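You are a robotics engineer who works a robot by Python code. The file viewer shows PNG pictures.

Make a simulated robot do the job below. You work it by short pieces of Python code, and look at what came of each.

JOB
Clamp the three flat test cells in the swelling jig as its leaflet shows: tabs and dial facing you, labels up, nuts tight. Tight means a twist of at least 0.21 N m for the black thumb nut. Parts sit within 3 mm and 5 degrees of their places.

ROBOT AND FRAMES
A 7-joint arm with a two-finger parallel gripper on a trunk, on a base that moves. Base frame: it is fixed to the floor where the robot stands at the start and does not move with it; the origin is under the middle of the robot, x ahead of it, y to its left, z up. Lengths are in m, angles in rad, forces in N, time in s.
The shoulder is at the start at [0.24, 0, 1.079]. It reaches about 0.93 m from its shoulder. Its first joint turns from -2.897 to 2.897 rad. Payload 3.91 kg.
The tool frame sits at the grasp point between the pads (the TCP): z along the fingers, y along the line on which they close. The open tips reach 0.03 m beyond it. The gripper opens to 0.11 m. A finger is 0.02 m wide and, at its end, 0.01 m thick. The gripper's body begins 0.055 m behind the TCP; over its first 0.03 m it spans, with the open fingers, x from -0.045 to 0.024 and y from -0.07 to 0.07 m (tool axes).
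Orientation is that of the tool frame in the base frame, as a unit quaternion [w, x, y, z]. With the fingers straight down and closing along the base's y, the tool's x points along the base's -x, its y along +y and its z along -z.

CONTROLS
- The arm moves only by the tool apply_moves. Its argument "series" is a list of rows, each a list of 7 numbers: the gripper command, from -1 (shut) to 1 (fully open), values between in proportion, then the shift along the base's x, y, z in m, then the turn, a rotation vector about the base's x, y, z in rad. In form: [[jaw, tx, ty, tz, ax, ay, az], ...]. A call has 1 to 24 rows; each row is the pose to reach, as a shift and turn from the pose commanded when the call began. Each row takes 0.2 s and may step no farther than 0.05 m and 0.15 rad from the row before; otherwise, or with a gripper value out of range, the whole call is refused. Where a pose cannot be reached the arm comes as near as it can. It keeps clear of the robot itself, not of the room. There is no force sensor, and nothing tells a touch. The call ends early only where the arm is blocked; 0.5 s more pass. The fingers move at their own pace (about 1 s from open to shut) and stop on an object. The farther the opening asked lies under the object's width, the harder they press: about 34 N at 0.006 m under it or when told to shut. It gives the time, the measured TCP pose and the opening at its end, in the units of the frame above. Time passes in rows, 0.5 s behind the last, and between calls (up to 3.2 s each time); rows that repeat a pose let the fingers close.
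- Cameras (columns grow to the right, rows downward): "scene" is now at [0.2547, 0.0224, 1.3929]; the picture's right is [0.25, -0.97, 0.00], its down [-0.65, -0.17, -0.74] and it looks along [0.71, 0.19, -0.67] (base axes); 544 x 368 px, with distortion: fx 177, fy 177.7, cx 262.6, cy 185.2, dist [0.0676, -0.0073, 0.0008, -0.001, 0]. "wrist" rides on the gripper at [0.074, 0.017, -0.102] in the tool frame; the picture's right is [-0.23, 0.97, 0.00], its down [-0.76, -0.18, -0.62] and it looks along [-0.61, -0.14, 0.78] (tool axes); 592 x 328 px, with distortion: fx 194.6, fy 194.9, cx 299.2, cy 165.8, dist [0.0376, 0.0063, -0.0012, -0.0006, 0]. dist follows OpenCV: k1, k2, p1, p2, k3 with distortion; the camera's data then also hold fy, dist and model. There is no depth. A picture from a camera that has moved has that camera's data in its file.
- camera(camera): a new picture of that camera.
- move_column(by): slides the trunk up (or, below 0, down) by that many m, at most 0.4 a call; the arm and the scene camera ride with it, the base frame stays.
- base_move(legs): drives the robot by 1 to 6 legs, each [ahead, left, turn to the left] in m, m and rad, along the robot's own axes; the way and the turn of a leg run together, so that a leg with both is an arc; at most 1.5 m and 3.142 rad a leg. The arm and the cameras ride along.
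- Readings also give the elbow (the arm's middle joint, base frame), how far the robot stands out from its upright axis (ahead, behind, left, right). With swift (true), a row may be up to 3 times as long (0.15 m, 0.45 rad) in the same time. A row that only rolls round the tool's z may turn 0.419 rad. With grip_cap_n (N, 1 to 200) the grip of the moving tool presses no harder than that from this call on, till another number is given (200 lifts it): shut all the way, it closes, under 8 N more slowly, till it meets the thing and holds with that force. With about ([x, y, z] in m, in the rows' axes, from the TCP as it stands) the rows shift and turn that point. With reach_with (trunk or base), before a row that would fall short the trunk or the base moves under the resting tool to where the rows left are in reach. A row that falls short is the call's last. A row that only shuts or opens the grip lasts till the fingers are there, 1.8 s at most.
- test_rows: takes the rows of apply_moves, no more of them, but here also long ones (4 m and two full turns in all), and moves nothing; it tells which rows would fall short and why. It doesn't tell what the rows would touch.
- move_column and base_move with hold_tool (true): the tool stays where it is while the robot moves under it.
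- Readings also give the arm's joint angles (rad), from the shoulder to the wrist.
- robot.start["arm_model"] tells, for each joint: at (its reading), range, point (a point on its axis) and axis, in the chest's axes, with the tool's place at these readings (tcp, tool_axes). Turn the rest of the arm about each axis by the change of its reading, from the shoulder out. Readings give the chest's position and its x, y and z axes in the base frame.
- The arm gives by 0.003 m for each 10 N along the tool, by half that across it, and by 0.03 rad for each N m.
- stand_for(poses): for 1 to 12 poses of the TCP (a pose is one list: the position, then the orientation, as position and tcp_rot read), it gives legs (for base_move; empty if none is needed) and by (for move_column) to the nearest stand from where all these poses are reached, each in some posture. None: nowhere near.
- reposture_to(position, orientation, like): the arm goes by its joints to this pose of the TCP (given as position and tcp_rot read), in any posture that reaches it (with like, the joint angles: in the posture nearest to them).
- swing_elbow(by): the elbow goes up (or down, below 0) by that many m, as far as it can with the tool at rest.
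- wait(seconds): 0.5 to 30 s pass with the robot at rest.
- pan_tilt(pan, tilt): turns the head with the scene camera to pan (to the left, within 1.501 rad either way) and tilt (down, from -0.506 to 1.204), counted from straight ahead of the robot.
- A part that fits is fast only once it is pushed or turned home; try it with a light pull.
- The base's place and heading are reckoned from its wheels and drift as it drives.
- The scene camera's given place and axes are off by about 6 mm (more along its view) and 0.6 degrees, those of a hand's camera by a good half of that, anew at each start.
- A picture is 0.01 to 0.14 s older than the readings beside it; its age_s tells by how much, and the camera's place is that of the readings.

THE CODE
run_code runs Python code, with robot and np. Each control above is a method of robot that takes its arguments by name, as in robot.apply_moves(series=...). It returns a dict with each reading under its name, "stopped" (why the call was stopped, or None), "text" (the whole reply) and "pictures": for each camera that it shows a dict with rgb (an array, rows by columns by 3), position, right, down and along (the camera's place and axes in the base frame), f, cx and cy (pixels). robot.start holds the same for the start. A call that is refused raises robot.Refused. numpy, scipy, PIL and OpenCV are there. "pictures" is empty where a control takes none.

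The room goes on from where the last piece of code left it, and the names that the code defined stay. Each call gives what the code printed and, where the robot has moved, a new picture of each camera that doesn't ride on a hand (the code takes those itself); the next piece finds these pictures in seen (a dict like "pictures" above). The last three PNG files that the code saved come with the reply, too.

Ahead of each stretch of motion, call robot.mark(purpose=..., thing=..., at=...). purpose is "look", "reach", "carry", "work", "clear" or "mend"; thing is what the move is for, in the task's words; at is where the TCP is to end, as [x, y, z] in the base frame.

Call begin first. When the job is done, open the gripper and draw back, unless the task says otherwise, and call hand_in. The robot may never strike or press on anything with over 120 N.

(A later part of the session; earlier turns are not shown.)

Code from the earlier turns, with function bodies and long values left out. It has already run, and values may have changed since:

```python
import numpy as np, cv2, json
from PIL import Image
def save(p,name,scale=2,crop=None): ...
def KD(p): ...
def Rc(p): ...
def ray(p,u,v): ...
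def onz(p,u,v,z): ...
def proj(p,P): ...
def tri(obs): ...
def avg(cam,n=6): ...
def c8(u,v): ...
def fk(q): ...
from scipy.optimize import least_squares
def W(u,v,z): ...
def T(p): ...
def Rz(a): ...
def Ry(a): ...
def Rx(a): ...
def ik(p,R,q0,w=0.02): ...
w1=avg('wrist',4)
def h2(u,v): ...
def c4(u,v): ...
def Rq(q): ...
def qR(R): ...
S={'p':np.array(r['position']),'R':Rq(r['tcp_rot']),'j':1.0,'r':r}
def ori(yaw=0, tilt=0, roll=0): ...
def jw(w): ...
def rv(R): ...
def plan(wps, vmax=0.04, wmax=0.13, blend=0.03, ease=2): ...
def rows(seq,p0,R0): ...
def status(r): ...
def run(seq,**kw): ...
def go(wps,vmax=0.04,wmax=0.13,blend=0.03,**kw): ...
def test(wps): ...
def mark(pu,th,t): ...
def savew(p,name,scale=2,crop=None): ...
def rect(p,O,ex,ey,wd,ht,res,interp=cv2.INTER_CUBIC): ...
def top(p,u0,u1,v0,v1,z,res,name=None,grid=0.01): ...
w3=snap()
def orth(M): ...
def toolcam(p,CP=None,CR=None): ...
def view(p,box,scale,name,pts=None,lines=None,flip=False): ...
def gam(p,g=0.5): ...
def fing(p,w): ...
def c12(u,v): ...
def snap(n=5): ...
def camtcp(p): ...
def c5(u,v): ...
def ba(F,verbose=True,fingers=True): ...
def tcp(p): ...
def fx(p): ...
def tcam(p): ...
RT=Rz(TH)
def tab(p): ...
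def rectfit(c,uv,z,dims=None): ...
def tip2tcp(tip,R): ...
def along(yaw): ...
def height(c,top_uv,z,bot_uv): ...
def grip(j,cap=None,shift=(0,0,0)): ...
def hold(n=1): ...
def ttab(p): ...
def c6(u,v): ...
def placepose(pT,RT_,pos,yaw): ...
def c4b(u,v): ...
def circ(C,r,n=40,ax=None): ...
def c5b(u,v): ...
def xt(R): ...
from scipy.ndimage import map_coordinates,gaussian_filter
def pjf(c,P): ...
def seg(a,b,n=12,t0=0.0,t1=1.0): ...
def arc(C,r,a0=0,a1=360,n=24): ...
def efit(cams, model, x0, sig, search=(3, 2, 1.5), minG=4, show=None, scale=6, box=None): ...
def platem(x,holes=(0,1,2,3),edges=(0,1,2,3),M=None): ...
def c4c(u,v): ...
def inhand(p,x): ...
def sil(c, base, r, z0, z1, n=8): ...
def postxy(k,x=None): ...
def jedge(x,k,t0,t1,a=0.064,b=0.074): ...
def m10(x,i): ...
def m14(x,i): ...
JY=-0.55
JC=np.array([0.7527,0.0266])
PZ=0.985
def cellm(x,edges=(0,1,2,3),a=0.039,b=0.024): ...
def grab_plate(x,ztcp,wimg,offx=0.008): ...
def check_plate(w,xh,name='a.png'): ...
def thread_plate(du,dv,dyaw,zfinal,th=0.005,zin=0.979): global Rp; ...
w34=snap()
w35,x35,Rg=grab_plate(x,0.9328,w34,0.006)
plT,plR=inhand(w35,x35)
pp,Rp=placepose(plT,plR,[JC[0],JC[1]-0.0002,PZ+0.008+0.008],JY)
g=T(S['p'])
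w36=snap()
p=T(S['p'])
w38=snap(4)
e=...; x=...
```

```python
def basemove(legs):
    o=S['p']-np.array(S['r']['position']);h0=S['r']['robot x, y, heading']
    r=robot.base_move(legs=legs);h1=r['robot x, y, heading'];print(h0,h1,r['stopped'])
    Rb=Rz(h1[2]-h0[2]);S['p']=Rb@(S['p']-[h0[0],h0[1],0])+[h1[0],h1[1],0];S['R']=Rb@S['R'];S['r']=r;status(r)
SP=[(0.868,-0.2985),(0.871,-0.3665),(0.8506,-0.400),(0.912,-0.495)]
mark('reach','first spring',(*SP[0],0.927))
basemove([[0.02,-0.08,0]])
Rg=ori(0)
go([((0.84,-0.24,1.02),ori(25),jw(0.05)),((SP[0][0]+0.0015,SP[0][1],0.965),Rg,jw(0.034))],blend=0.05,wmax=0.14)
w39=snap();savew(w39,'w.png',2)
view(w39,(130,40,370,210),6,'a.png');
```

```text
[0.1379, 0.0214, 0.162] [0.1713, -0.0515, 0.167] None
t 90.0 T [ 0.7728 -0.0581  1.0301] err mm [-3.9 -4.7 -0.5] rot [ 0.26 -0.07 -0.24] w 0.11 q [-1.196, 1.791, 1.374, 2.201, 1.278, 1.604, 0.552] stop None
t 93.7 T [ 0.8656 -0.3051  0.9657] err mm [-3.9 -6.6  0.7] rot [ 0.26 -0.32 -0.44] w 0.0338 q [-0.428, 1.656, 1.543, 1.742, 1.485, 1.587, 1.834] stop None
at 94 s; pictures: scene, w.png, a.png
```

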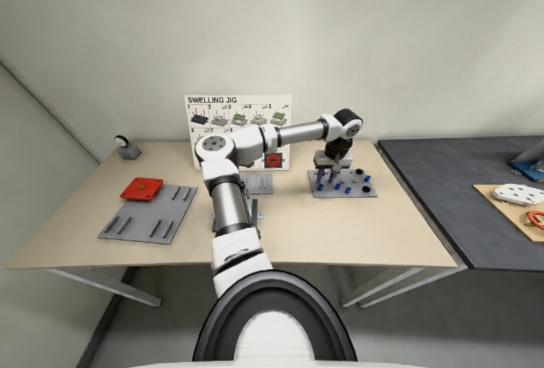

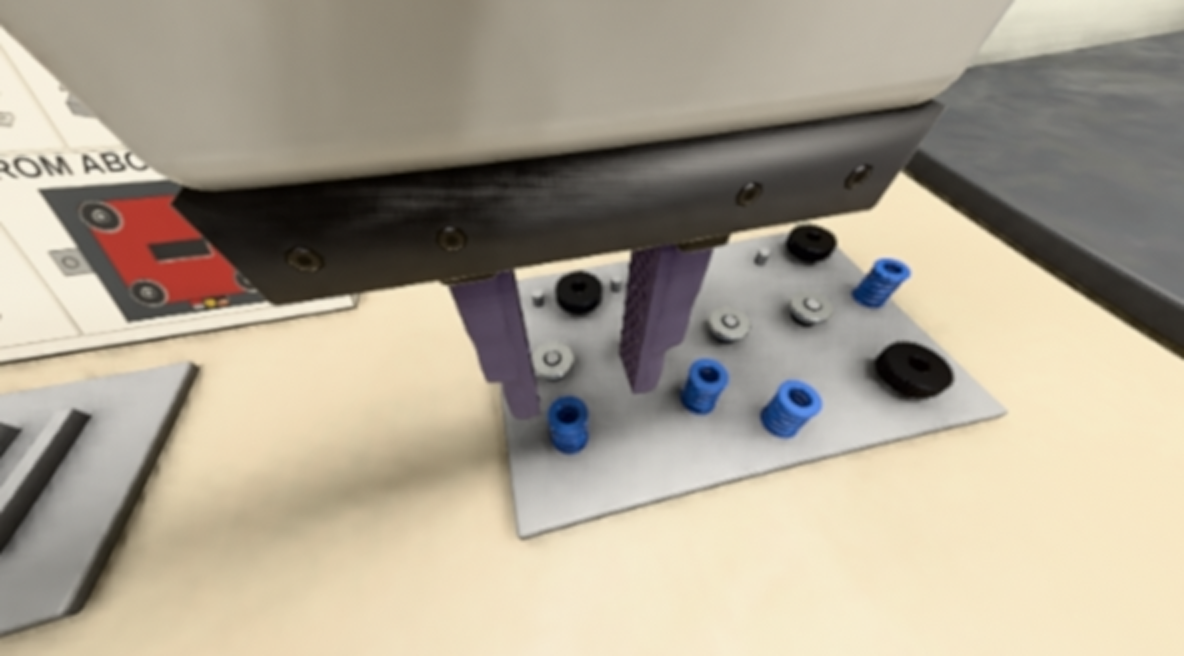

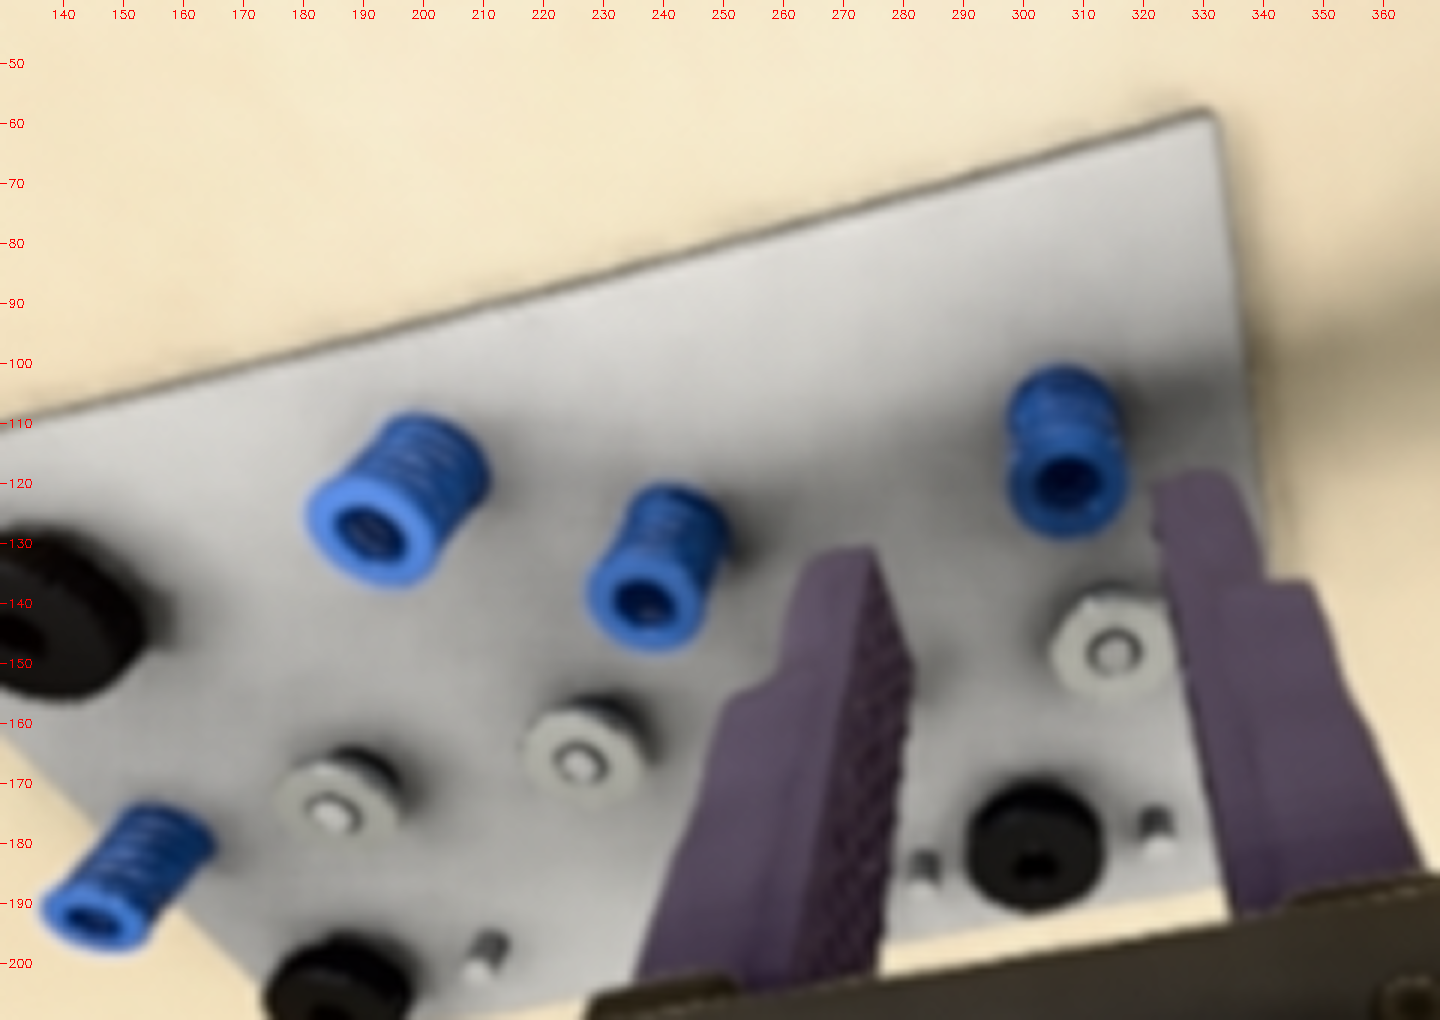

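```python
t,R=tcp(w39);S['p']=t.copy();S['R']=Rz(np.radians(-0.3))@S['R']
def facing(c,xy): d=np.array(c['position'])[:2]-np.array(xy)[:2];return np.degrees(np.arctan2(d[1],d[0]))
def springm(c,x,bottom=True):
    u,v,zt,zb,ro,ri=x[:6];a=facing(c,(u,v))
    L=[arc((u,v,zt),ro,a+80,a+280,24),arc((u,v,zt),ri,0,360,24)]+sil(c,np.array([u,v,0]),ro,zb+0.003,zt-0.003,8)
    if bottom: L.append(arc((u,v,zb),ro,a-75,a+75,16))
    return L
c=tab(w39)
SPF=[]
for k,uv in enumerate([(307.3,119.5),(237,139.5),(191.3,128),(145,192.5)]):
    P=onz(c,*uv,0.911)
    x,e=efit([c],lambda x,i:springm(c,x),[P[0],P[1],0.911,0.885,0.008,0.0045],[.003,.003,.003,.00003,.001,.001],show='a.png' if k==0 else ('b.png' if k==2 else None),scale=12);print(x,e);SPF.append(x)
FF=dict(tc=[(w39,331.3,58.8),(w3,93,121.5),(w1,333.3,136.3)],s1=[(w39,307.3,119.5),(w3,85.5,159.8),(w1,324.5,156.5)],s2=[(w39,237,139.5),(w3,50,175.3)],s3=[(w39,191.3,128),(w3,13.3,170.7)],wa1=[(w39,315,148),(w3,119,174)],wa3=[(w39,226,166.5),(w3,69,190.5)],wa4=[(w39,185.3,175.3),(w3,44,198.3)])
for n,o in FF.items(): print(n,tri([(tab(p),u,v) for p,u,v in o]))
```

```text
[ 0.8666 -0.2985  0.909   0.885   0.0088  0.0045] (78, 0.1)
[ 0.8705 -0.3669  0.9094  0.885   0.0087  0.0046] (80, 0.1)
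[ 0.8501 -0.4006  0.9095  0.885   0.0086  0.0047] (80, 0.1)
[ 0.9108 -0.4965  0.9097  0.885   0.0083  0.0043] (72, 0.1)
tc (array([ 0.8305, -0.2698,  0.8843]), [0.0009, 0.0005, 0.0014])
s1 (array([ 0.8654, -0.2991,  0.9116]), [0.0011, 0.0001, 0.001])
s2 (array([ 0.8686, -0.365 ,  0.9129]), [0.0007, 0.0007])
s3 (array([ 0.8486, -0.3986,  0.912 ]), [0.0002, 0.0002])
wa1 (array([ 0.9035, -0.2981,  0.8998]), [0.0005, 0.0005])
wa3 (array([ 0.904 , -0.3981,  0.8997]), [0.0005, 0.0005])
wa4 (array([ 0.9033, -0.4462,  0.9014]), [0.0002, 0.0002])
at 94 s; pictures: a.png, b.png
```

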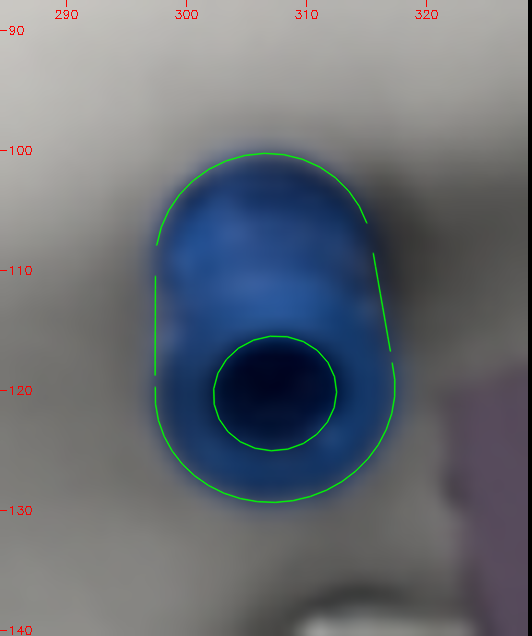

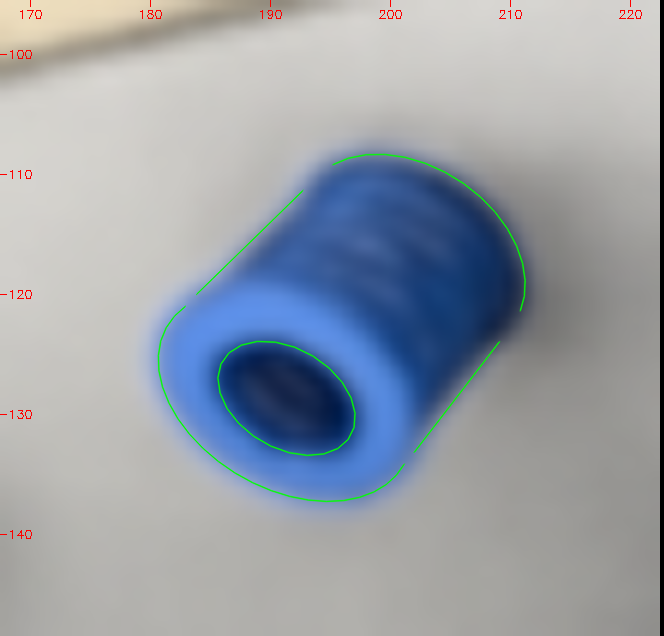

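```python
def grab_round(xy,ztcp,open_w,Rg,cap=20,lead=0.012):
    g=np.array([xy[0],xy[1],ztcp]);off=OFF.copy()
    go([(g+off+[0,0,lead],Rg,jw(open_w)),(g+off,Rg,jw(open_w))],vmax=[0.02,0.008])
    w=snap(3);print('at grasp',ttab(w)[0]-g);return w
OFF=np.zeros(3)
w40=grab_round(SPF[0],0.926,0.030,ori(0))
c=tab(w40);x,e=efit([c],lambda x,i:springm(c,x),SPF[0],[.003,.003,.003,.0003,.001,.001],show='a.png',scale=10);print(x,e);print(x[:3]-ttab(w40)[0])
```

```text
t 94.8 T [ 0.8679 -0.2972  0.9253] err mm [ 1.3  1.3 -0.7] rot [-0.21 -0.25  0.02] w 0.0302 q [-0.449, 1.607, 1.599, 1.759, 1.543, 1.531, 1.833] stop None
at grasp [ 0.0008  0.001  -0.0011]
[ 0.8672 -0.2983  0.9089  0.885   0.0089  0.0047] (80, 0.19)
[-0.0002 -0.0008 -0.016 ]
at 95 s; pictures: scene, a.png
```

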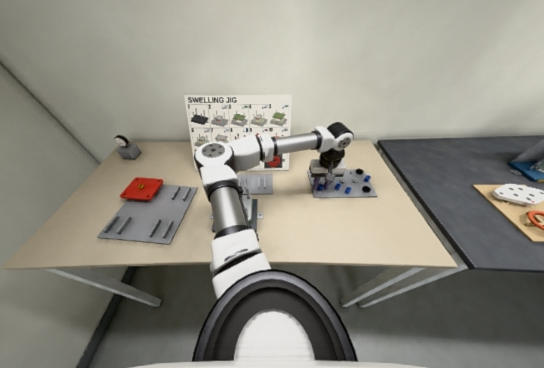

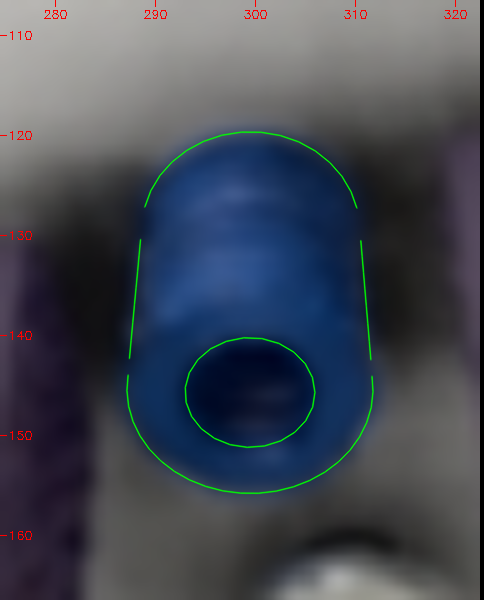

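```python
def gmask(p,w,held=None,grow=2):
    m=np.zeros((328,592),np.uint8);tc=tcam(p)
    cv2.fillPoly(m,[np.array([(121,274),(140,230),(155,216),(457,169),(495,184),(506,230),(592,328),(85,328)],np.int32)],1)
    def box(P): cv2.fillConvexPoly(m,cv2.convexHull(np.round(pjf(tc,np.array(P))).astype(np.int32)),1)
    for s in(1,-1):
        box([(a,s*(w/2+b),c) for a in(-.0105,.0105) for b in(0,.0085) for c in(-.003,.03)])
        box([(a,s*(w/2+b),c) for a in(-.0105,.0105) for b in(0,.015) for c in(-.055,.003)])
    if held is not None:
        C,r,h=held;box(np.r_[arc(C,r),arc(np.array(C)+[0,0,h],r)])
    return cv2.dilate(m,np.ones((2*grow+1,2*grow+1),np.uint8))>0
def efit(cams,model,x0,sig,search=(3,2,1.5),minG=4,show=None,scale=6,box=None,masks=None,fs=1.0):
    x0=np.array(x0,float);x=x0.copy();sig=np.array(sig,float)
    ims=[np.stack([gaussian_filter(c['rgb'][...,k].astype(float),0.5) for k in range(3)],0) for c in cams]
    for sr in search:
        dat=[]
        for i,c in enumerate(cams):
            cv=[pjf(c,L) for L in model(x,i)];P=np.concatenate(cv);Tn=np.concatenate([np.gradient(q,axis=0) for q in cv])
            N=np.stack([-Tn[:,1],Tn[:,0]],1);N/=np.linalg.norm(N,axis=1)[:,None]+1e-12
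            s=np.arange(-sr-0.5,sr+0.51,0.1);Q=P[:,None]+s[None,:,None]*N[:,None]
            V=np.stack([map_coordinates(ims[i][k],[Q[...,1],Q[...,0]],order=3,mode='nearest') for k in range(3)],0)
            G=np.sqrt(((V[...,10:]-V[...,:-10])**2).mean(0));ss=s[5:-5];k=G.argmax(1);g=G.max(1)
            H,Wd=c['rgb'].shape[:2]
            ok=(g>minG)&(k>0)&(k<len(ss)-1)&(P[:,0]>2)&(P[:,1]>2)&(P[:,0]<Wd-3)&(P[:,1]<H-3)
            if masks is not None and masks[i] is not None: ok&=~masks[i][np.clip(P[:,1].round().astype(int),0,H-1),np.clip(P[:,0].round().astype(int),0,Wd-1)]
            dat.append((P+ss[k][:,None]*N,N,ok))
        def raw(y): return np.concatenate([(((pjf(c,np.concatenate(model(y,i)))-E)*N).sum(1))[ok]/0.3 for i,(c,(E,N,ok)) in enumerate(zip(cams,dat))])
        def f(y):
            r=raw(y);return np.r_[np.sign(r)*fs*np.sqrt(np.log1p((r/fs)**2))*0.6,(y-x0)/sig]
        sol=least_squares(f,x,x_scale=np.minimum(sig,1));x=sol.x
    rr=raw(x)*0.3;efit.sd=np.sqrt(np.diag(np.linalg.inv(sol.jac.T@sol.jac)))
    if show:
        outs=[]
        for i,c in enumerate(cams):
            cv=[pjf(c,L) for L in model(x,i)];P=np.concatenate(cv)
            b=box or (max(P[:,0].min()-12,0),max(P[:,1].min()-12,0),min(P[:,0].max()+12,592),min(P[:,1].max()+12,328))
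            outs.append(view(c,b,scale,None,lines=cv))
        H=max(o.shape[0] for o in outs);Image.fromarray(np.concatenate([np.pad(o,((0,H-o.shape[0]),(0,4),(0,0))) for o in outs],1)).save(show)
    return x,(len(rr),round(float(np.median(np.abs(rr))),2))
def postsm(c,x,zlo=0.94,ks=(0,1,2,3),base=True):
    # x: u,v,z shift,yaw
    L=[];xx=[x[0],x[1],0,x[3]]
    for k in ks:
        b=postxy(k,xx);a=facing(c,b)
        if zlo<0.958: L+=sil(c,b,0.0035,zlo+x[2],0.962+x[2],8)
        L+=sil(c,b,0.0039,max(zlo,0.969)+x[2],0.982+x[2],6)
        L.append(arc(b+[0,0,PZ+x[2]],0.0031,0,360,16))
    return L
grip(-1,20,(0,-0.0008,0))
w41=snap(3);c=tab(w41);mk=gmask(w41,w41['w'],grow=1)
x,e=efit([c],lambda x,i:springm(c,x),x,[.003,.003,.003,.0003,.0003,.0003],masks=[mk],show='b.png',scale=10);print(x,e)
t,R=ttab(w41);spT=R.T@(x[:3]-t);print(spT)
k=3;pp=postxy(k)+[0,0,PZ+0.010+0.0245]-(RT.T@ori(0))@spT
g=T(S['p'])
mark('carry','first spring',pp-[0,0,0.058])
go([(g+[0,0,0.05],ori(0),-1),((0.82,-0.13,1.045),ori(0),-1),(pp+[0.002,-0.012,0.005],ori(0),-1),(pp,ori(0),-1)],vmax=[0.03,0.045,0.04,0.015])
w42=snap();c=tab(w42);mk=gmask(w42,w42['w'],(spT,0.009,0.0245))
xj,e=efit([c],lambda x,i:postsm(c,x),[JC[0],JC[1],0,JY],[.005,.005,.002,1],search=(6,4,2,1.5),masks=[mk],show='a.png',scale=6,box=(250,20,460,190));print(xj,e,efit.sd)
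t,R=ttab(w42);print('need',postxy(k,xj)-(t+R@(spT+[0,0,0.0245])))
```

```text
t 96.5 T [ 0.8671 -0.3     0.9257] err mm [ 0.4 -0.7 -0.3] rot [-0.1  -0.24  0.02] w 0.0162 q [-0.442, 1.609, 1.6, 1.756, 1.541, 1.532, 1.831] stop None
[ 0.8668 -0.2996  0.9094  0.885   0.0088  0.0047] (33, 0.11)
[ 0.0002 -0.0004  0.0163]
t 99.1 T [ 0.7918 -0.0159  1.0341] err mm [ 1.4  2.4 -1.7] rot [-0.1  -0.24  0.02] w 0.0159 q [-1.25, 1.71, 1.339, 2.126, 1.33, 1.688, 2.236] stop None
[ 0.7525  0.0275 -0.0001 -0.8549] (81, 0.18) [0.0001 0.0001 0.0003 0.071 ]
need [-0.0013 -0.0017 -0.994 ]
at 99 s; pictures: scene, b.png, a.png
```

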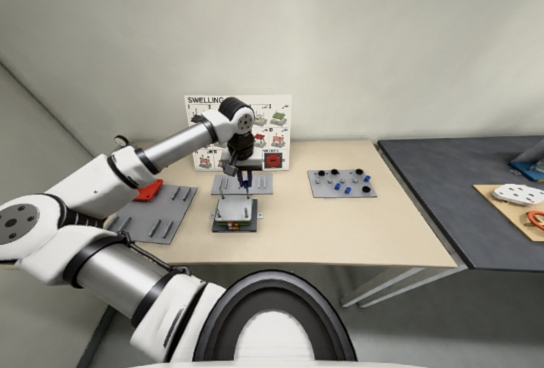

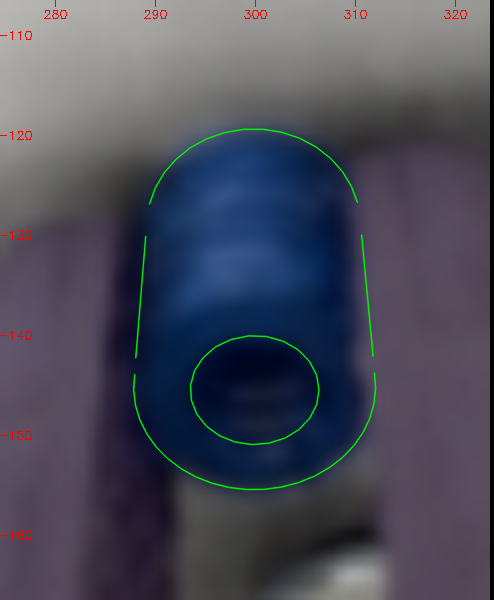

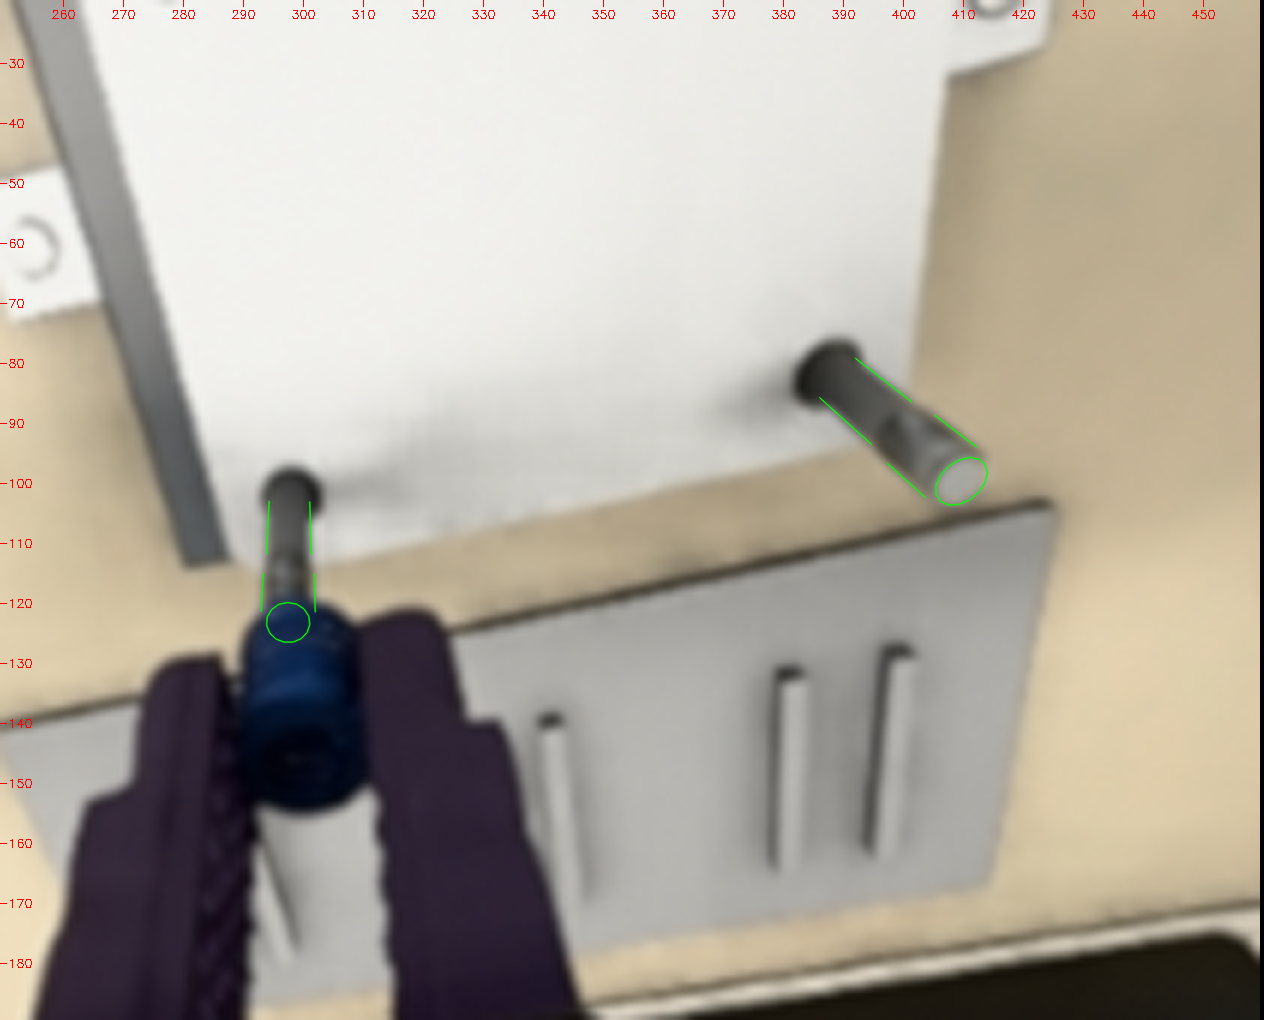

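```python
JC=np.array([0.7525,0.0275]);JY=-0.8
def measure(w,k,objT,r,h,zlo=0.94,show='a.png',ks=(0,1,2,3)):
    c=tab(w);mk=gmask(w,w['w'],(objT,r,h))
    xj,e=efit([c],lambda x,i:postsm(c,x,zlo,ks),[JC[0],JC[1],0,JY],[.002,.002,.001,.3],search=(4,2,1.5),masks=[mk],show=show,scale=4,box=(150,0,470,200))
    t,R=ttab(w);b=t+R@(objT+[0,0,h]);need=postxy(k,xj)[:2]-b[:2]
    print('jig',xj,e,'need mm',(need*1e3).round(2),'gap mm',round((b[2]-PZ-xj[2])*1e3,1));return need,b[2]-PZ-xj[2]
def step(d,v=0.005,j=None): return go([(T(S['p'])+d,S['R'],S['j'] if j is None else j)],vmax=v)
step([-0.0013,-0.0017,-0.006])
w43=snap(3);need,gap=measure(w43,3,spT,0.009,0.0245)
```

```text
t 100.0 T [ 0.7901 -0.0183  1.0304] err mm [1.  1.8 0.6] rot [-0.1  -0.24  0.02] w 0.0159 q [-1.248, 1.707, 1.347, 2.136, 1.337, 1.681, 2.225] stop None
jig [ 0.7525  0.0276 -0.0006 -0.6448] (86, 0.21) need mm [0.43 0.76] gap mm 5.4
at 100 s; pictures: scene, a.png
```

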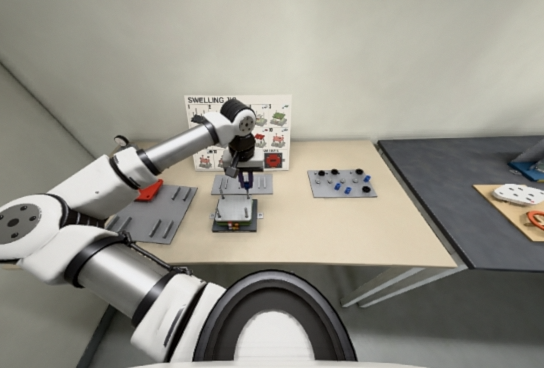

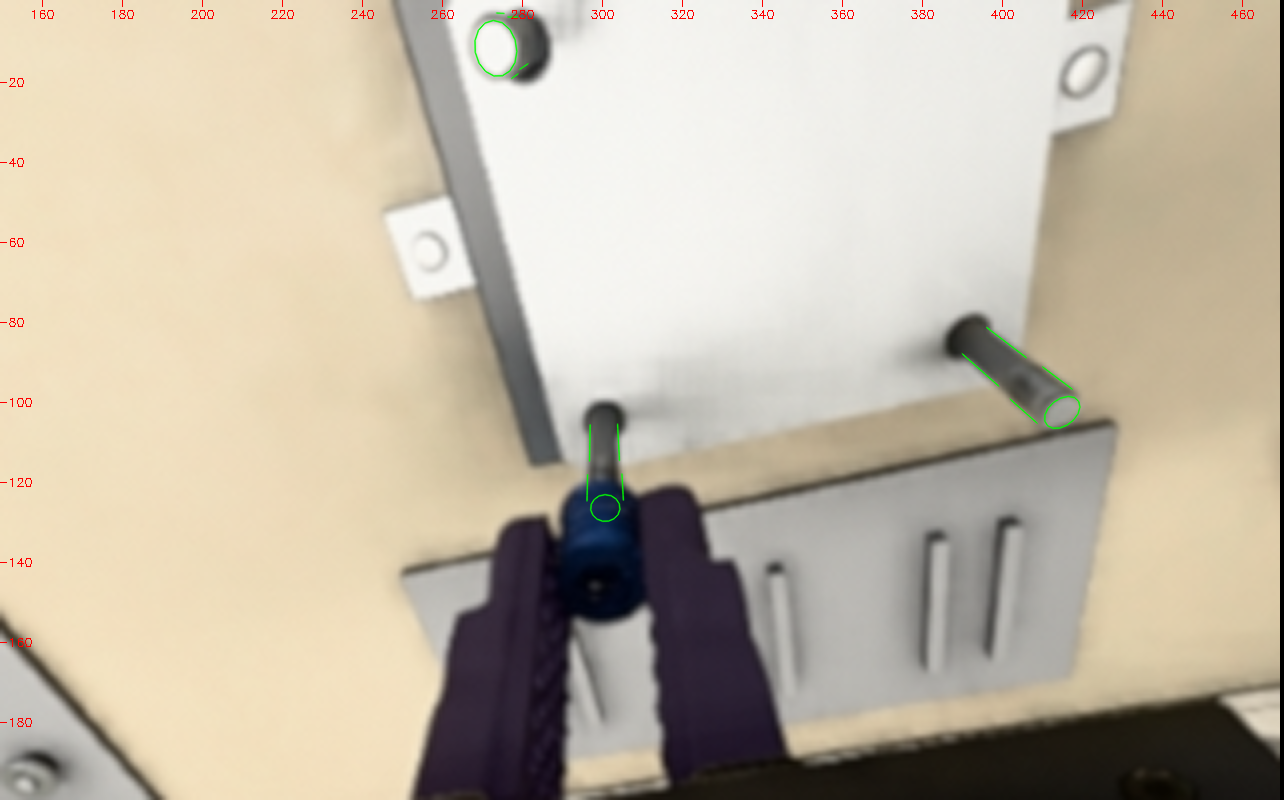

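```python
def heldspring(w,spT,show=None):
    c=tab(w);t,R=ttab(w);P=t+R@spT;mk=gmask(w,w['w'],grow=0)
    x,e=efit([c],lambda x,i:[arc((x[0],x[1],P[2]+x[2]),0.0088,facing(c,P)+120,facing(c,P)+240,16),arc((x[0],x[1],P[2]+x[2]-0.0245),0.0088,facing(c,P)-60,facing(c,P)+60,16)],[P[0],P[1],0],[.002,.0002,.002],masks=[mk],show=show,scale=8,box=(270,100,330,180),minG=3)
    d=np.array([x[0]-P[0],x[1]-P[1],x[2]]);print('held shift mm',(d*1e3).round(1),e);return d
p0=T(S['p'])
go([(p0+[0.0003,0.0006,-0.002],S['R'],-1),(p0+[0.0003,0.0006,-0.014],S['R'],-1)],vmax=0.005,blend=0)
w44=snap(3);heldspring(w44,spT,'a.png');need,gap=measure(w44,3,spT,0.009,0.0245,show='b.png')
```

```text
t 101.1 T [ 0.7912 -0.0186  1.0151] err mm [ 1.7  0.8 -0.7] rot [-0.1  -0.24  0.02] w 0.0159 q [-1.25, 1.688, 1.377, 2.145, 1.368, 1.663, 2.225] stop None
held shift mm [ 0.6 -0.  -1. ] (24, 0.08)
jig [ 0.7526  0.0274 -0.0003 -0.6529] (71, 0.25) need mm [-0.31  0.19] gap mm -9.5
at 101 s; pictures: scene, a.png, b.png
```

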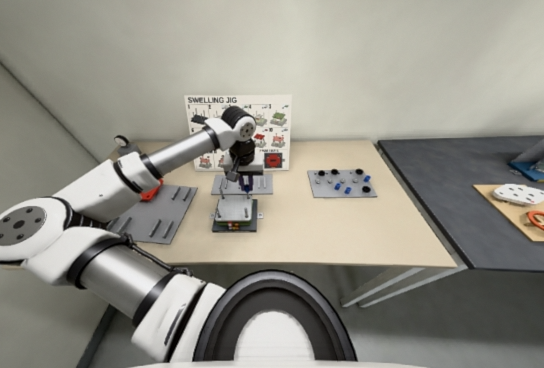

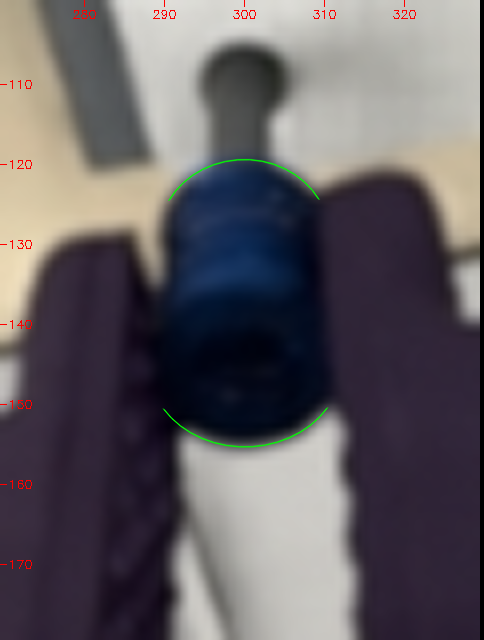

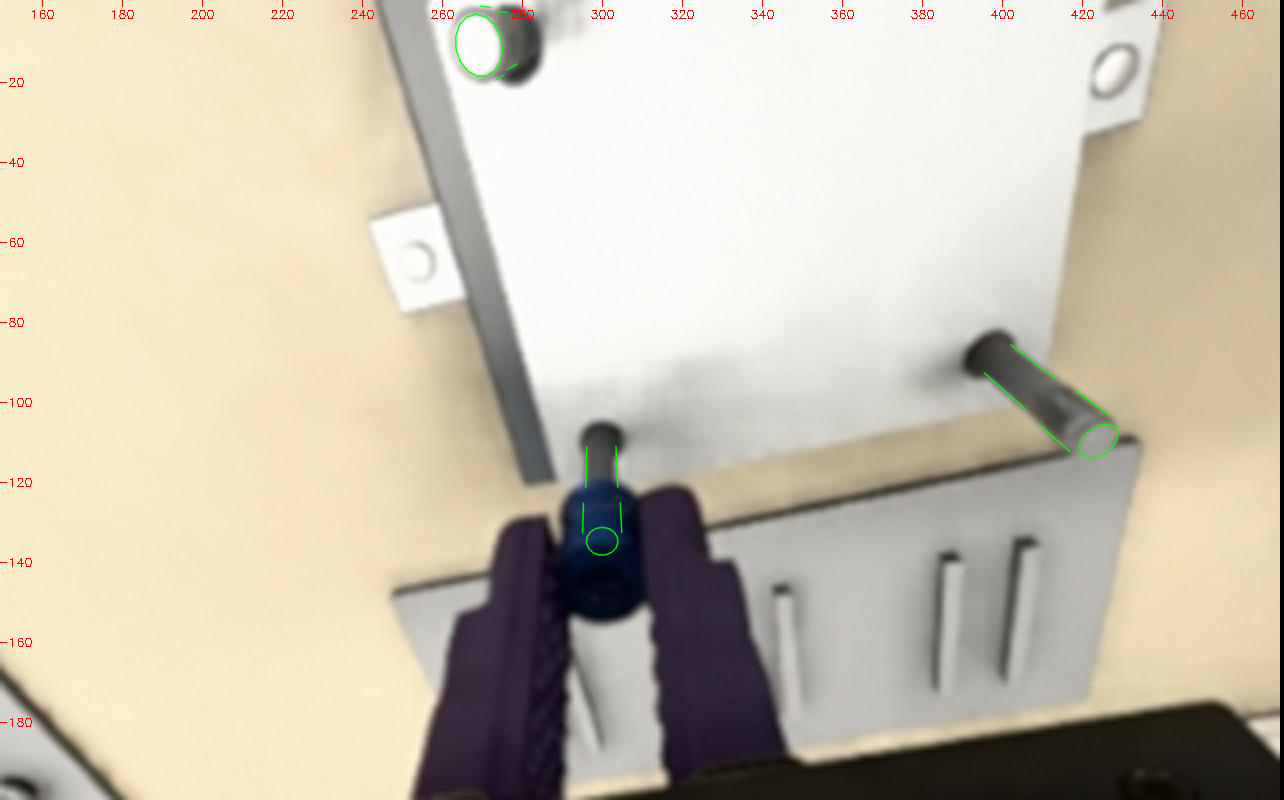

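```python
ZG=0.9360
def seat_and_leave(dz,name,openw=0.030,up=0.045):
    p=T(S['p'])+[0,0,dz]
    go([(p+[0,0,0.006],S['R'],-1),(p,S['R'],-1)],vmax=[0.018,0.005]) if dz<-0.012 else go([(p,S['R'],-1)],vmax=0.005)
    mark('clear',name,p+[0,0,up])
    grip(jw(openw));return p
p=seat_and_leave(ZG+0.0006-(PZ+gap),'first spring')
w45=snap(3);view(w45,(230,60,450,190),5,'b.png')
OFF=np.array([-0.0010,-0.0010,0.0006])
def to_tray(p,xy,z,Rg,openw,name,zg,up=0.05):
    mark('reach',name,(xy[0],xy[1],zg))
    zc=max(p[2]+up,1.028)
    mid=np.array([xy[0]*0.75+p[0]*0.25,xy[1]*0.8+p[1]*0.2,1.015])
    go([((p[0],p[1],zc),S['R'],S['j']),(mid,Rg,jw(openw)),(np.array([xy[0],xy[1],z])+OFF,Rg,jw(openw))],vmax=[0.025,0.045,0.035],blend=0.02)
    return snap()
w46=to_tray(p,SPF[1],0.952,ori(0),0.030,'second spring',0.926)
c=tab(w46);x,e=efit([c],lambda x,i:springm(c,x),SPF[1],[.003,.003,.001,.0003,.001,.001],show='a.png',scale=5,masks=[gmask(w46,w46['w'])],box=(200,60,400,200));print(x,e);print(x[:3]-ttab(w46)[0])
```

```text
t 102.6 T [ 0.7903 -0.019   0.9761] err mm [ 0.9  0.4 -0.8] rot [ 0.03 -0.34  0.02] w 0.0159 q [-1.253, 1.644, 1.461, 2.171, 1.452, 1.616, 2.217] stop None
t 103.3 T [ 0.789  -0.0202  0.9767] err mm [-0.4 -0.8 -0.2] rot [ 0.03 -0.34  0.02] w 0.0298 q [-1.251, 1.644, 1.463, 2.175, 1.452, 1.614, 2.213] stop None
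t 106.4 T [ 0.8705 -0.3668  0.9514] err mm [ 1.   1.1 -1.2] rot [ 0.03 -0.34  0.02] w 0.0298 q [-0.258, 1.684, 1.616, 1.606, 1.463, 1.522, 1.799] stop None
[ 0.8707 -0.3654  0.9095  0.885   0.0087  0.0047] (73, 0.13)
[-0.0005  0.0013 -0.0416]
at 106 s; pictures: scene, b.png, a.png
```

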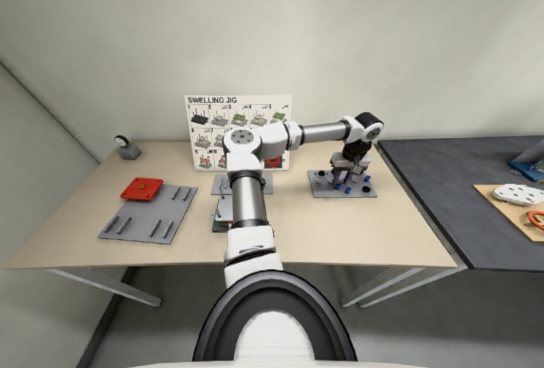

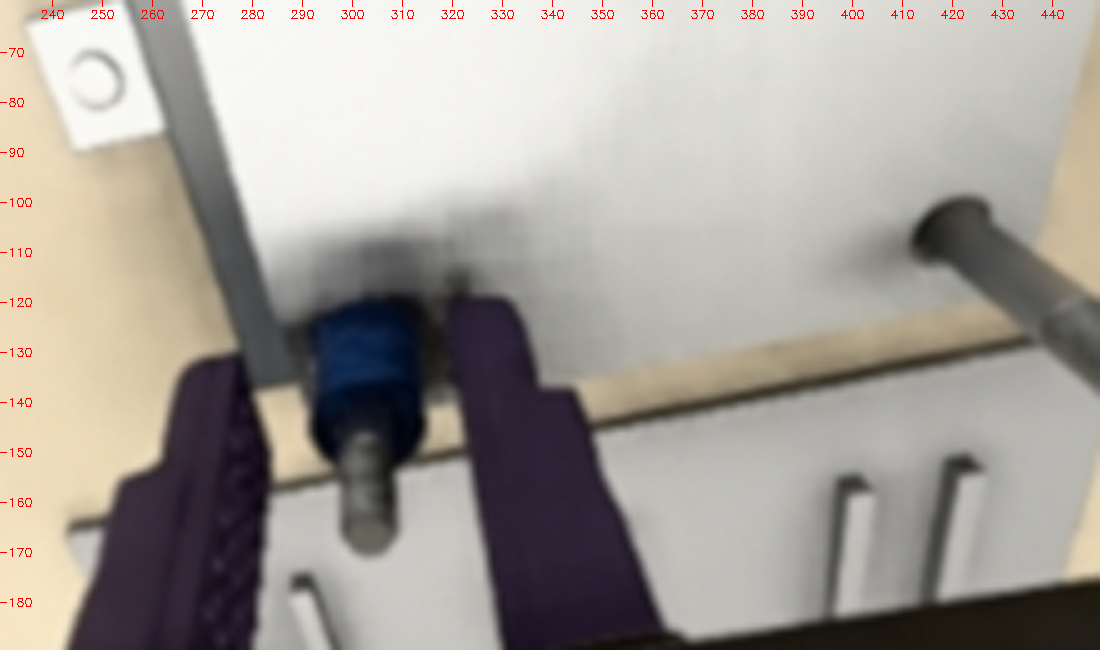

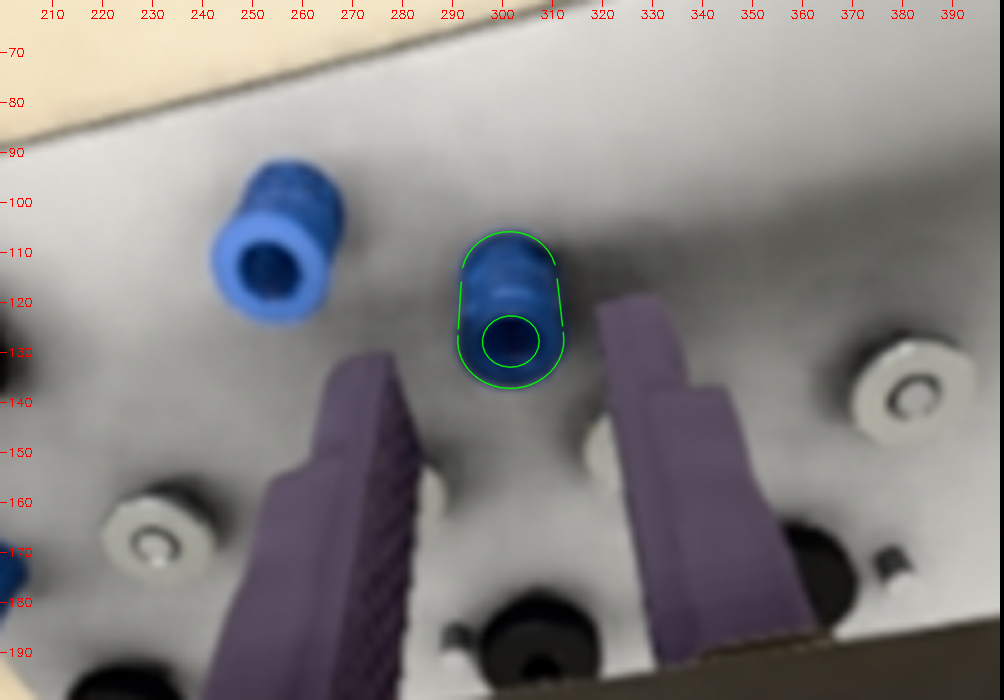

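```python
def pick_spring(w,x,k,name):
    global spT
    d=np.array([x[0],x[1],0.9258])-ttab(w)[0];p=T(S['p'])+d
    go([(p+[0,0,0.012],S['R'],S['j']),(p,S['R'],S['j'])],vmax=[0.015,0.008])
    grip(-1,20)
    w=snap(3);c=tab(w);t,R=ttab(w);x=x.copy();x[1]=t[1]
    x,e=efit([c],lambda x,i:springm(c,x),x,[.003,.003,.0007,.0003,.0003,.0003],masks=[gmask(w,w['w'],grow=1)],show='b.png',scale=6);print(x,e)
    spT=R.T@(x[:3]-t);print('in hand',spT,w['w']);assert 0.014<w['w']<0.019
    return carry_to(k,spT,0.009,0.0245,name,0.008,0.058)
def carry_to(k,oT,r,h,name,gap,drop,zlo=0.94,Rp=None):
    Rp=S['R'] if Rp is None else Rp
    pp=postxy(k)+[0,0,PZ+gap+h]-(RT.T@Rp)@oT+OFF
    g=T(S['p']);mark('carry',name,pp-[0,0,drop])
    zc=pp[2]+0.012
    go([(g+[0,0,0.05],S['R'],-1),((0.4*g[0]+0.6*pp[0],min(pp[1]-0.10,-0.12),zc),Rp,-1),(pp+[0.001,-0.012,0.007],Rp,-1),(pp,Rp,-1)],vmax=[0.03,0.045,0.04,0.012])
    w=snap(4);need,gap=measure(w,k,oT,r,h,zlo);return w,need,gap
w47,need,gap=pick_spring(w46,x,2,'second spring')
```

```text
t 107.5 T [ 0.8697 -0.3651  0.9271] err mm [ 0.6  1.5 -0.2] rot [ 0.03 -0.34  0.02] w 0.0298 q [-0.265, 1.655, 1.648, 1.621, 1.496, 1.489, 1.791] stop None
t 108.9 T [ 0.8697 -0.3656  0.9272] err mm [ 0.7  1.1 -0.1] rot [ 0.03 -0.34  0.02] w 0.0164 q [-0.264, 1.655, 1.648, 1.621, 1.496, 1.489, 1.791] stop None
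[ 0.8708 -0.3658  0.9093  0.885   0.0087  0.0045] (32, 0.15)
in hand [-0.0014 -0.0004  0.0173] 0.0164
t 112.2 T [0.7901 0.0733 1.0353] err mm [ 1.4  1.9 -0.1] rot [-0.11 -0.01  0.02] w 0.0164 q [-1.414, 1.676, 1.335, 2.051, 1.365, 1.728, 2.475] stop None
jig [ 0.7527  0.0273 -0.0003 -0.8116] (115, 0.19) need mm [ 0.79 -0.45] gap mm 8.2
at 112 s; pictures: scene, b.png, a.png
```

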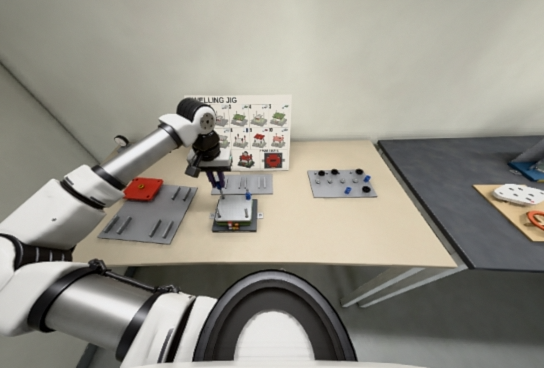

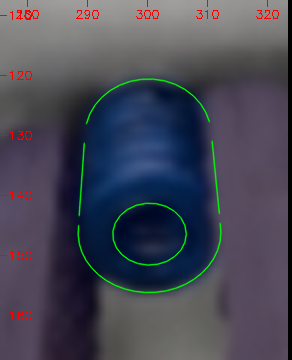

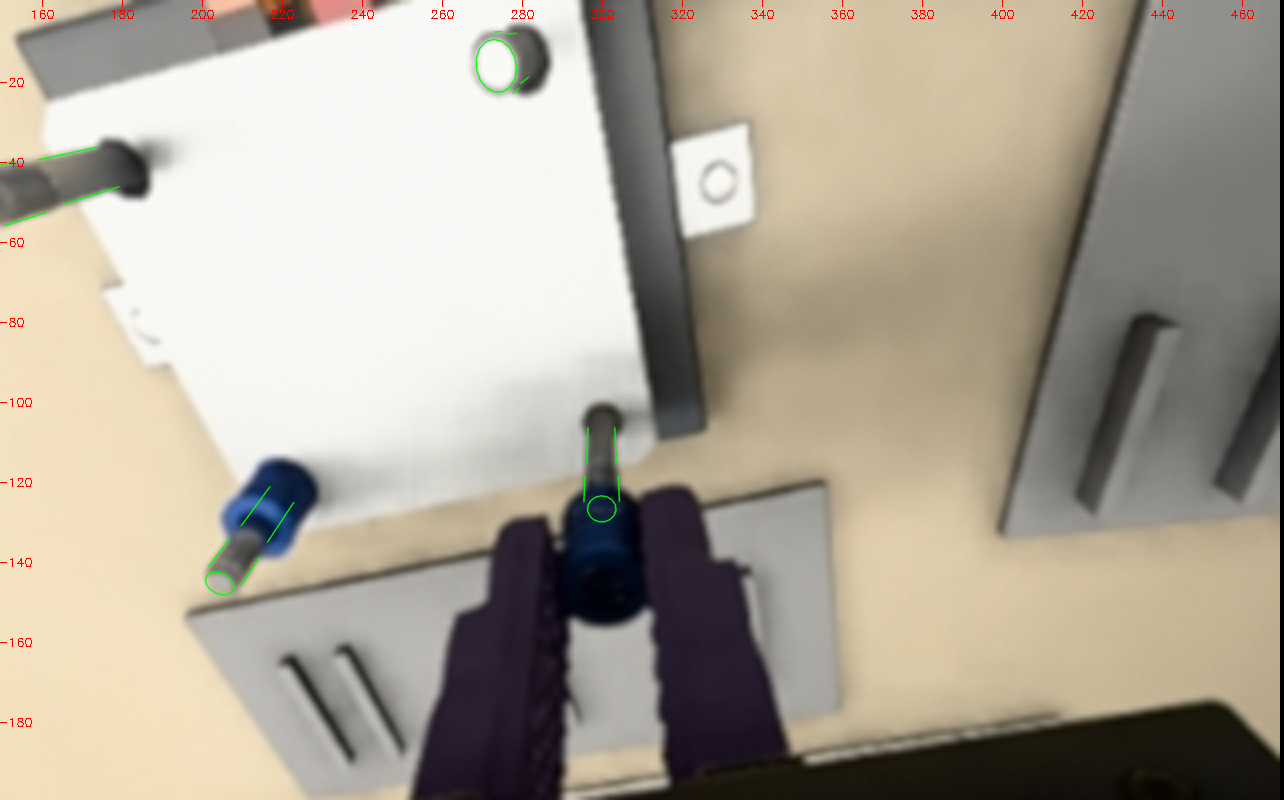

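```python
def put_spring(k,need,gap,name):
    p0=T(S['p']);n=np.r_[need*0.85,0]
    go([(p0+n+[0,0,-0.003],S['R'],-1),(p0+n+[0,0,-gap-0.008],S['R'],-1)],vmax=0.005,blend=0)
    w=snap(3);d=heldspring(w,spT);need,gap=measure(w,k,spT,0.009,0.0245,show=None)
    assert gap<-0.0058 and abs(d[2])<0.0025 and abs(d[0])<0.002
    p=seat_and_leave(ZG+0.0006-(PZ+gap),name)
    w=snap(3);view(w,(150,20,470,200),4,'b.png');return p
def look_spring(w,x0):
    c=tab(w);x,e=efit([c],lambda x,i:springm(c,x),x0,[.003,.003,.001,.0003,.001,.001],show='a.png',scale=5,masks=[gmask(w,w['w'])],box=(200,60,400,200));print(x,e);print(x[:3]-ttab(w)[0]);return x
p=put_spring(2,need,gap,'second spring')
w48=to_tray(p,SPF[2],0.952,ori(0),0.030,'third spring',0.926);x=look_spring(w48,SPF[2])
```

```text
t 113.5 T [0.7906 0.0718 1.0187] err mm [ 1.2  0.8 -0.5] rot [-0.11 -0.01  0.02] w 0.0164 q [-1.412, 1.656, 1.368, 2.063, 1.398, 1.707, 2.471] stop None
held shift mm [ 1.1 -0.  -1.6] (24, 0.1)
jig [ 0.7533  0.0272  0.0005 -0.6669] (115, 0.21) need mm [-0.64  0.58] gap mm -8.5
t 114.7 T [0.7895 0.0717 0.9779] err mm [ 0.   0.7 -1.4] rot [-0.1  -0.12  0.02] w 0.0161 q [-1.421, 1.609, 1.447, 2.089, 1.475, 1.658, 2.466] stop None
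t 115.5 T [0.7895 0.0717 0.978 ] err mm [ 0.   0.7 -1.3] rot [-0.1  -0.12  0.02] w 0.03 q [-1.421, 1.609, 1.447, 2.089, 1.475, 1.658, 2.468] stop None
t 118.9 T [ 0.8494 -0.4012  0.9541] err mm [0.4 0.4 1.5] rot [0.   0.   0.02] w 0.03 q [-0.183, 1.688, 1.616, 1.599, 1.454, 1.524, 1.731] stop None
[ 0.8501 -0.3985  0.9094  0.885   0.0087  0.0045] (76, 0.18)
[ 0.0009  0.0025 -0.0434]
at 119 s; pictures: scene, b.png, a.png
```

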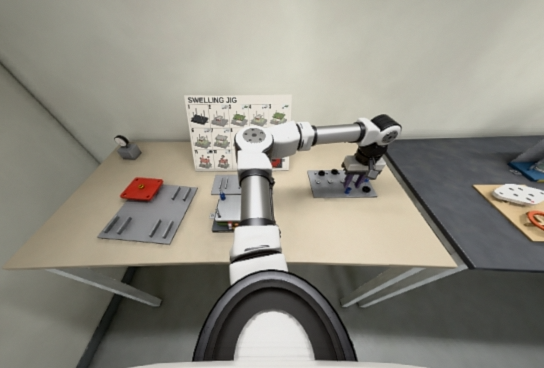

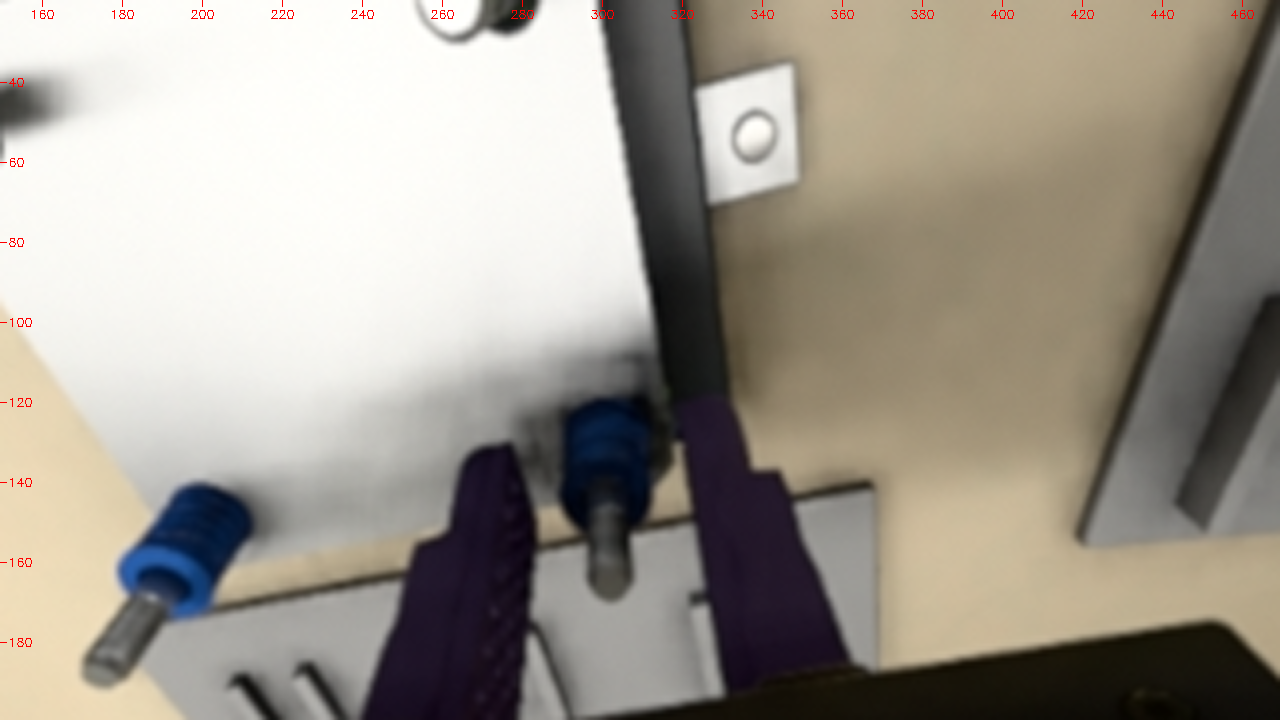

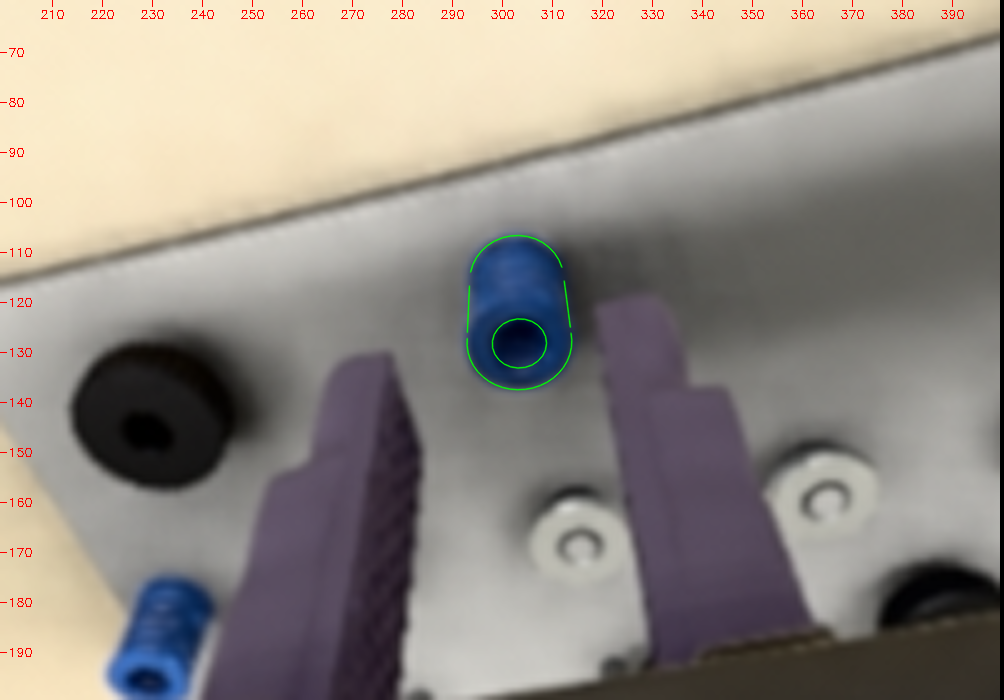

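```python
w49,need,gap=pick_spring(w48,x,1,'third spring')
```

```text
t 119.9 T [ 0.8497 -0.3982  0.926 ] err mm [-0.2  0.9  0.5] rot [-0.11 -0.01  0.02] w 0.03 q [-0.19, 1.655, 1.653, 1.611, 1.492, 1.485, 1.728] stop None
t 121.1 T [ 0.8498 -0.3983  0.9259] err mm [-0.1  0.8  0.4] rot [-0.1  -0.12  0.02] w 0.0168 q [-0.19, 1.655, 1.653, 1.611, 1.492, 1.485, 1.728] stop None
[ 0.8501 -0.3983  0.9093  0.885   0.0088  0.0045] (35, 0.17)
in hand [-0.0007 -0.0002  0.0154] 0.0168
t 124.6 T [0.7134 0.0728 1.0342] err mm [-0.   0.6  0.7] rot [-0.11 -0.01  0.02] w 0.0168 q [-1.602, 1.658, 1.281, 2.274, 1.312, 1.731, 2.436] stop None
jig [ 0.753   0.027   0.0002 -0.8675] (83, 0.21) need mm [ 1.46 -0.1 ] gap mm 9.0
at 125 s; pictures: scene, b.png, a.png
```

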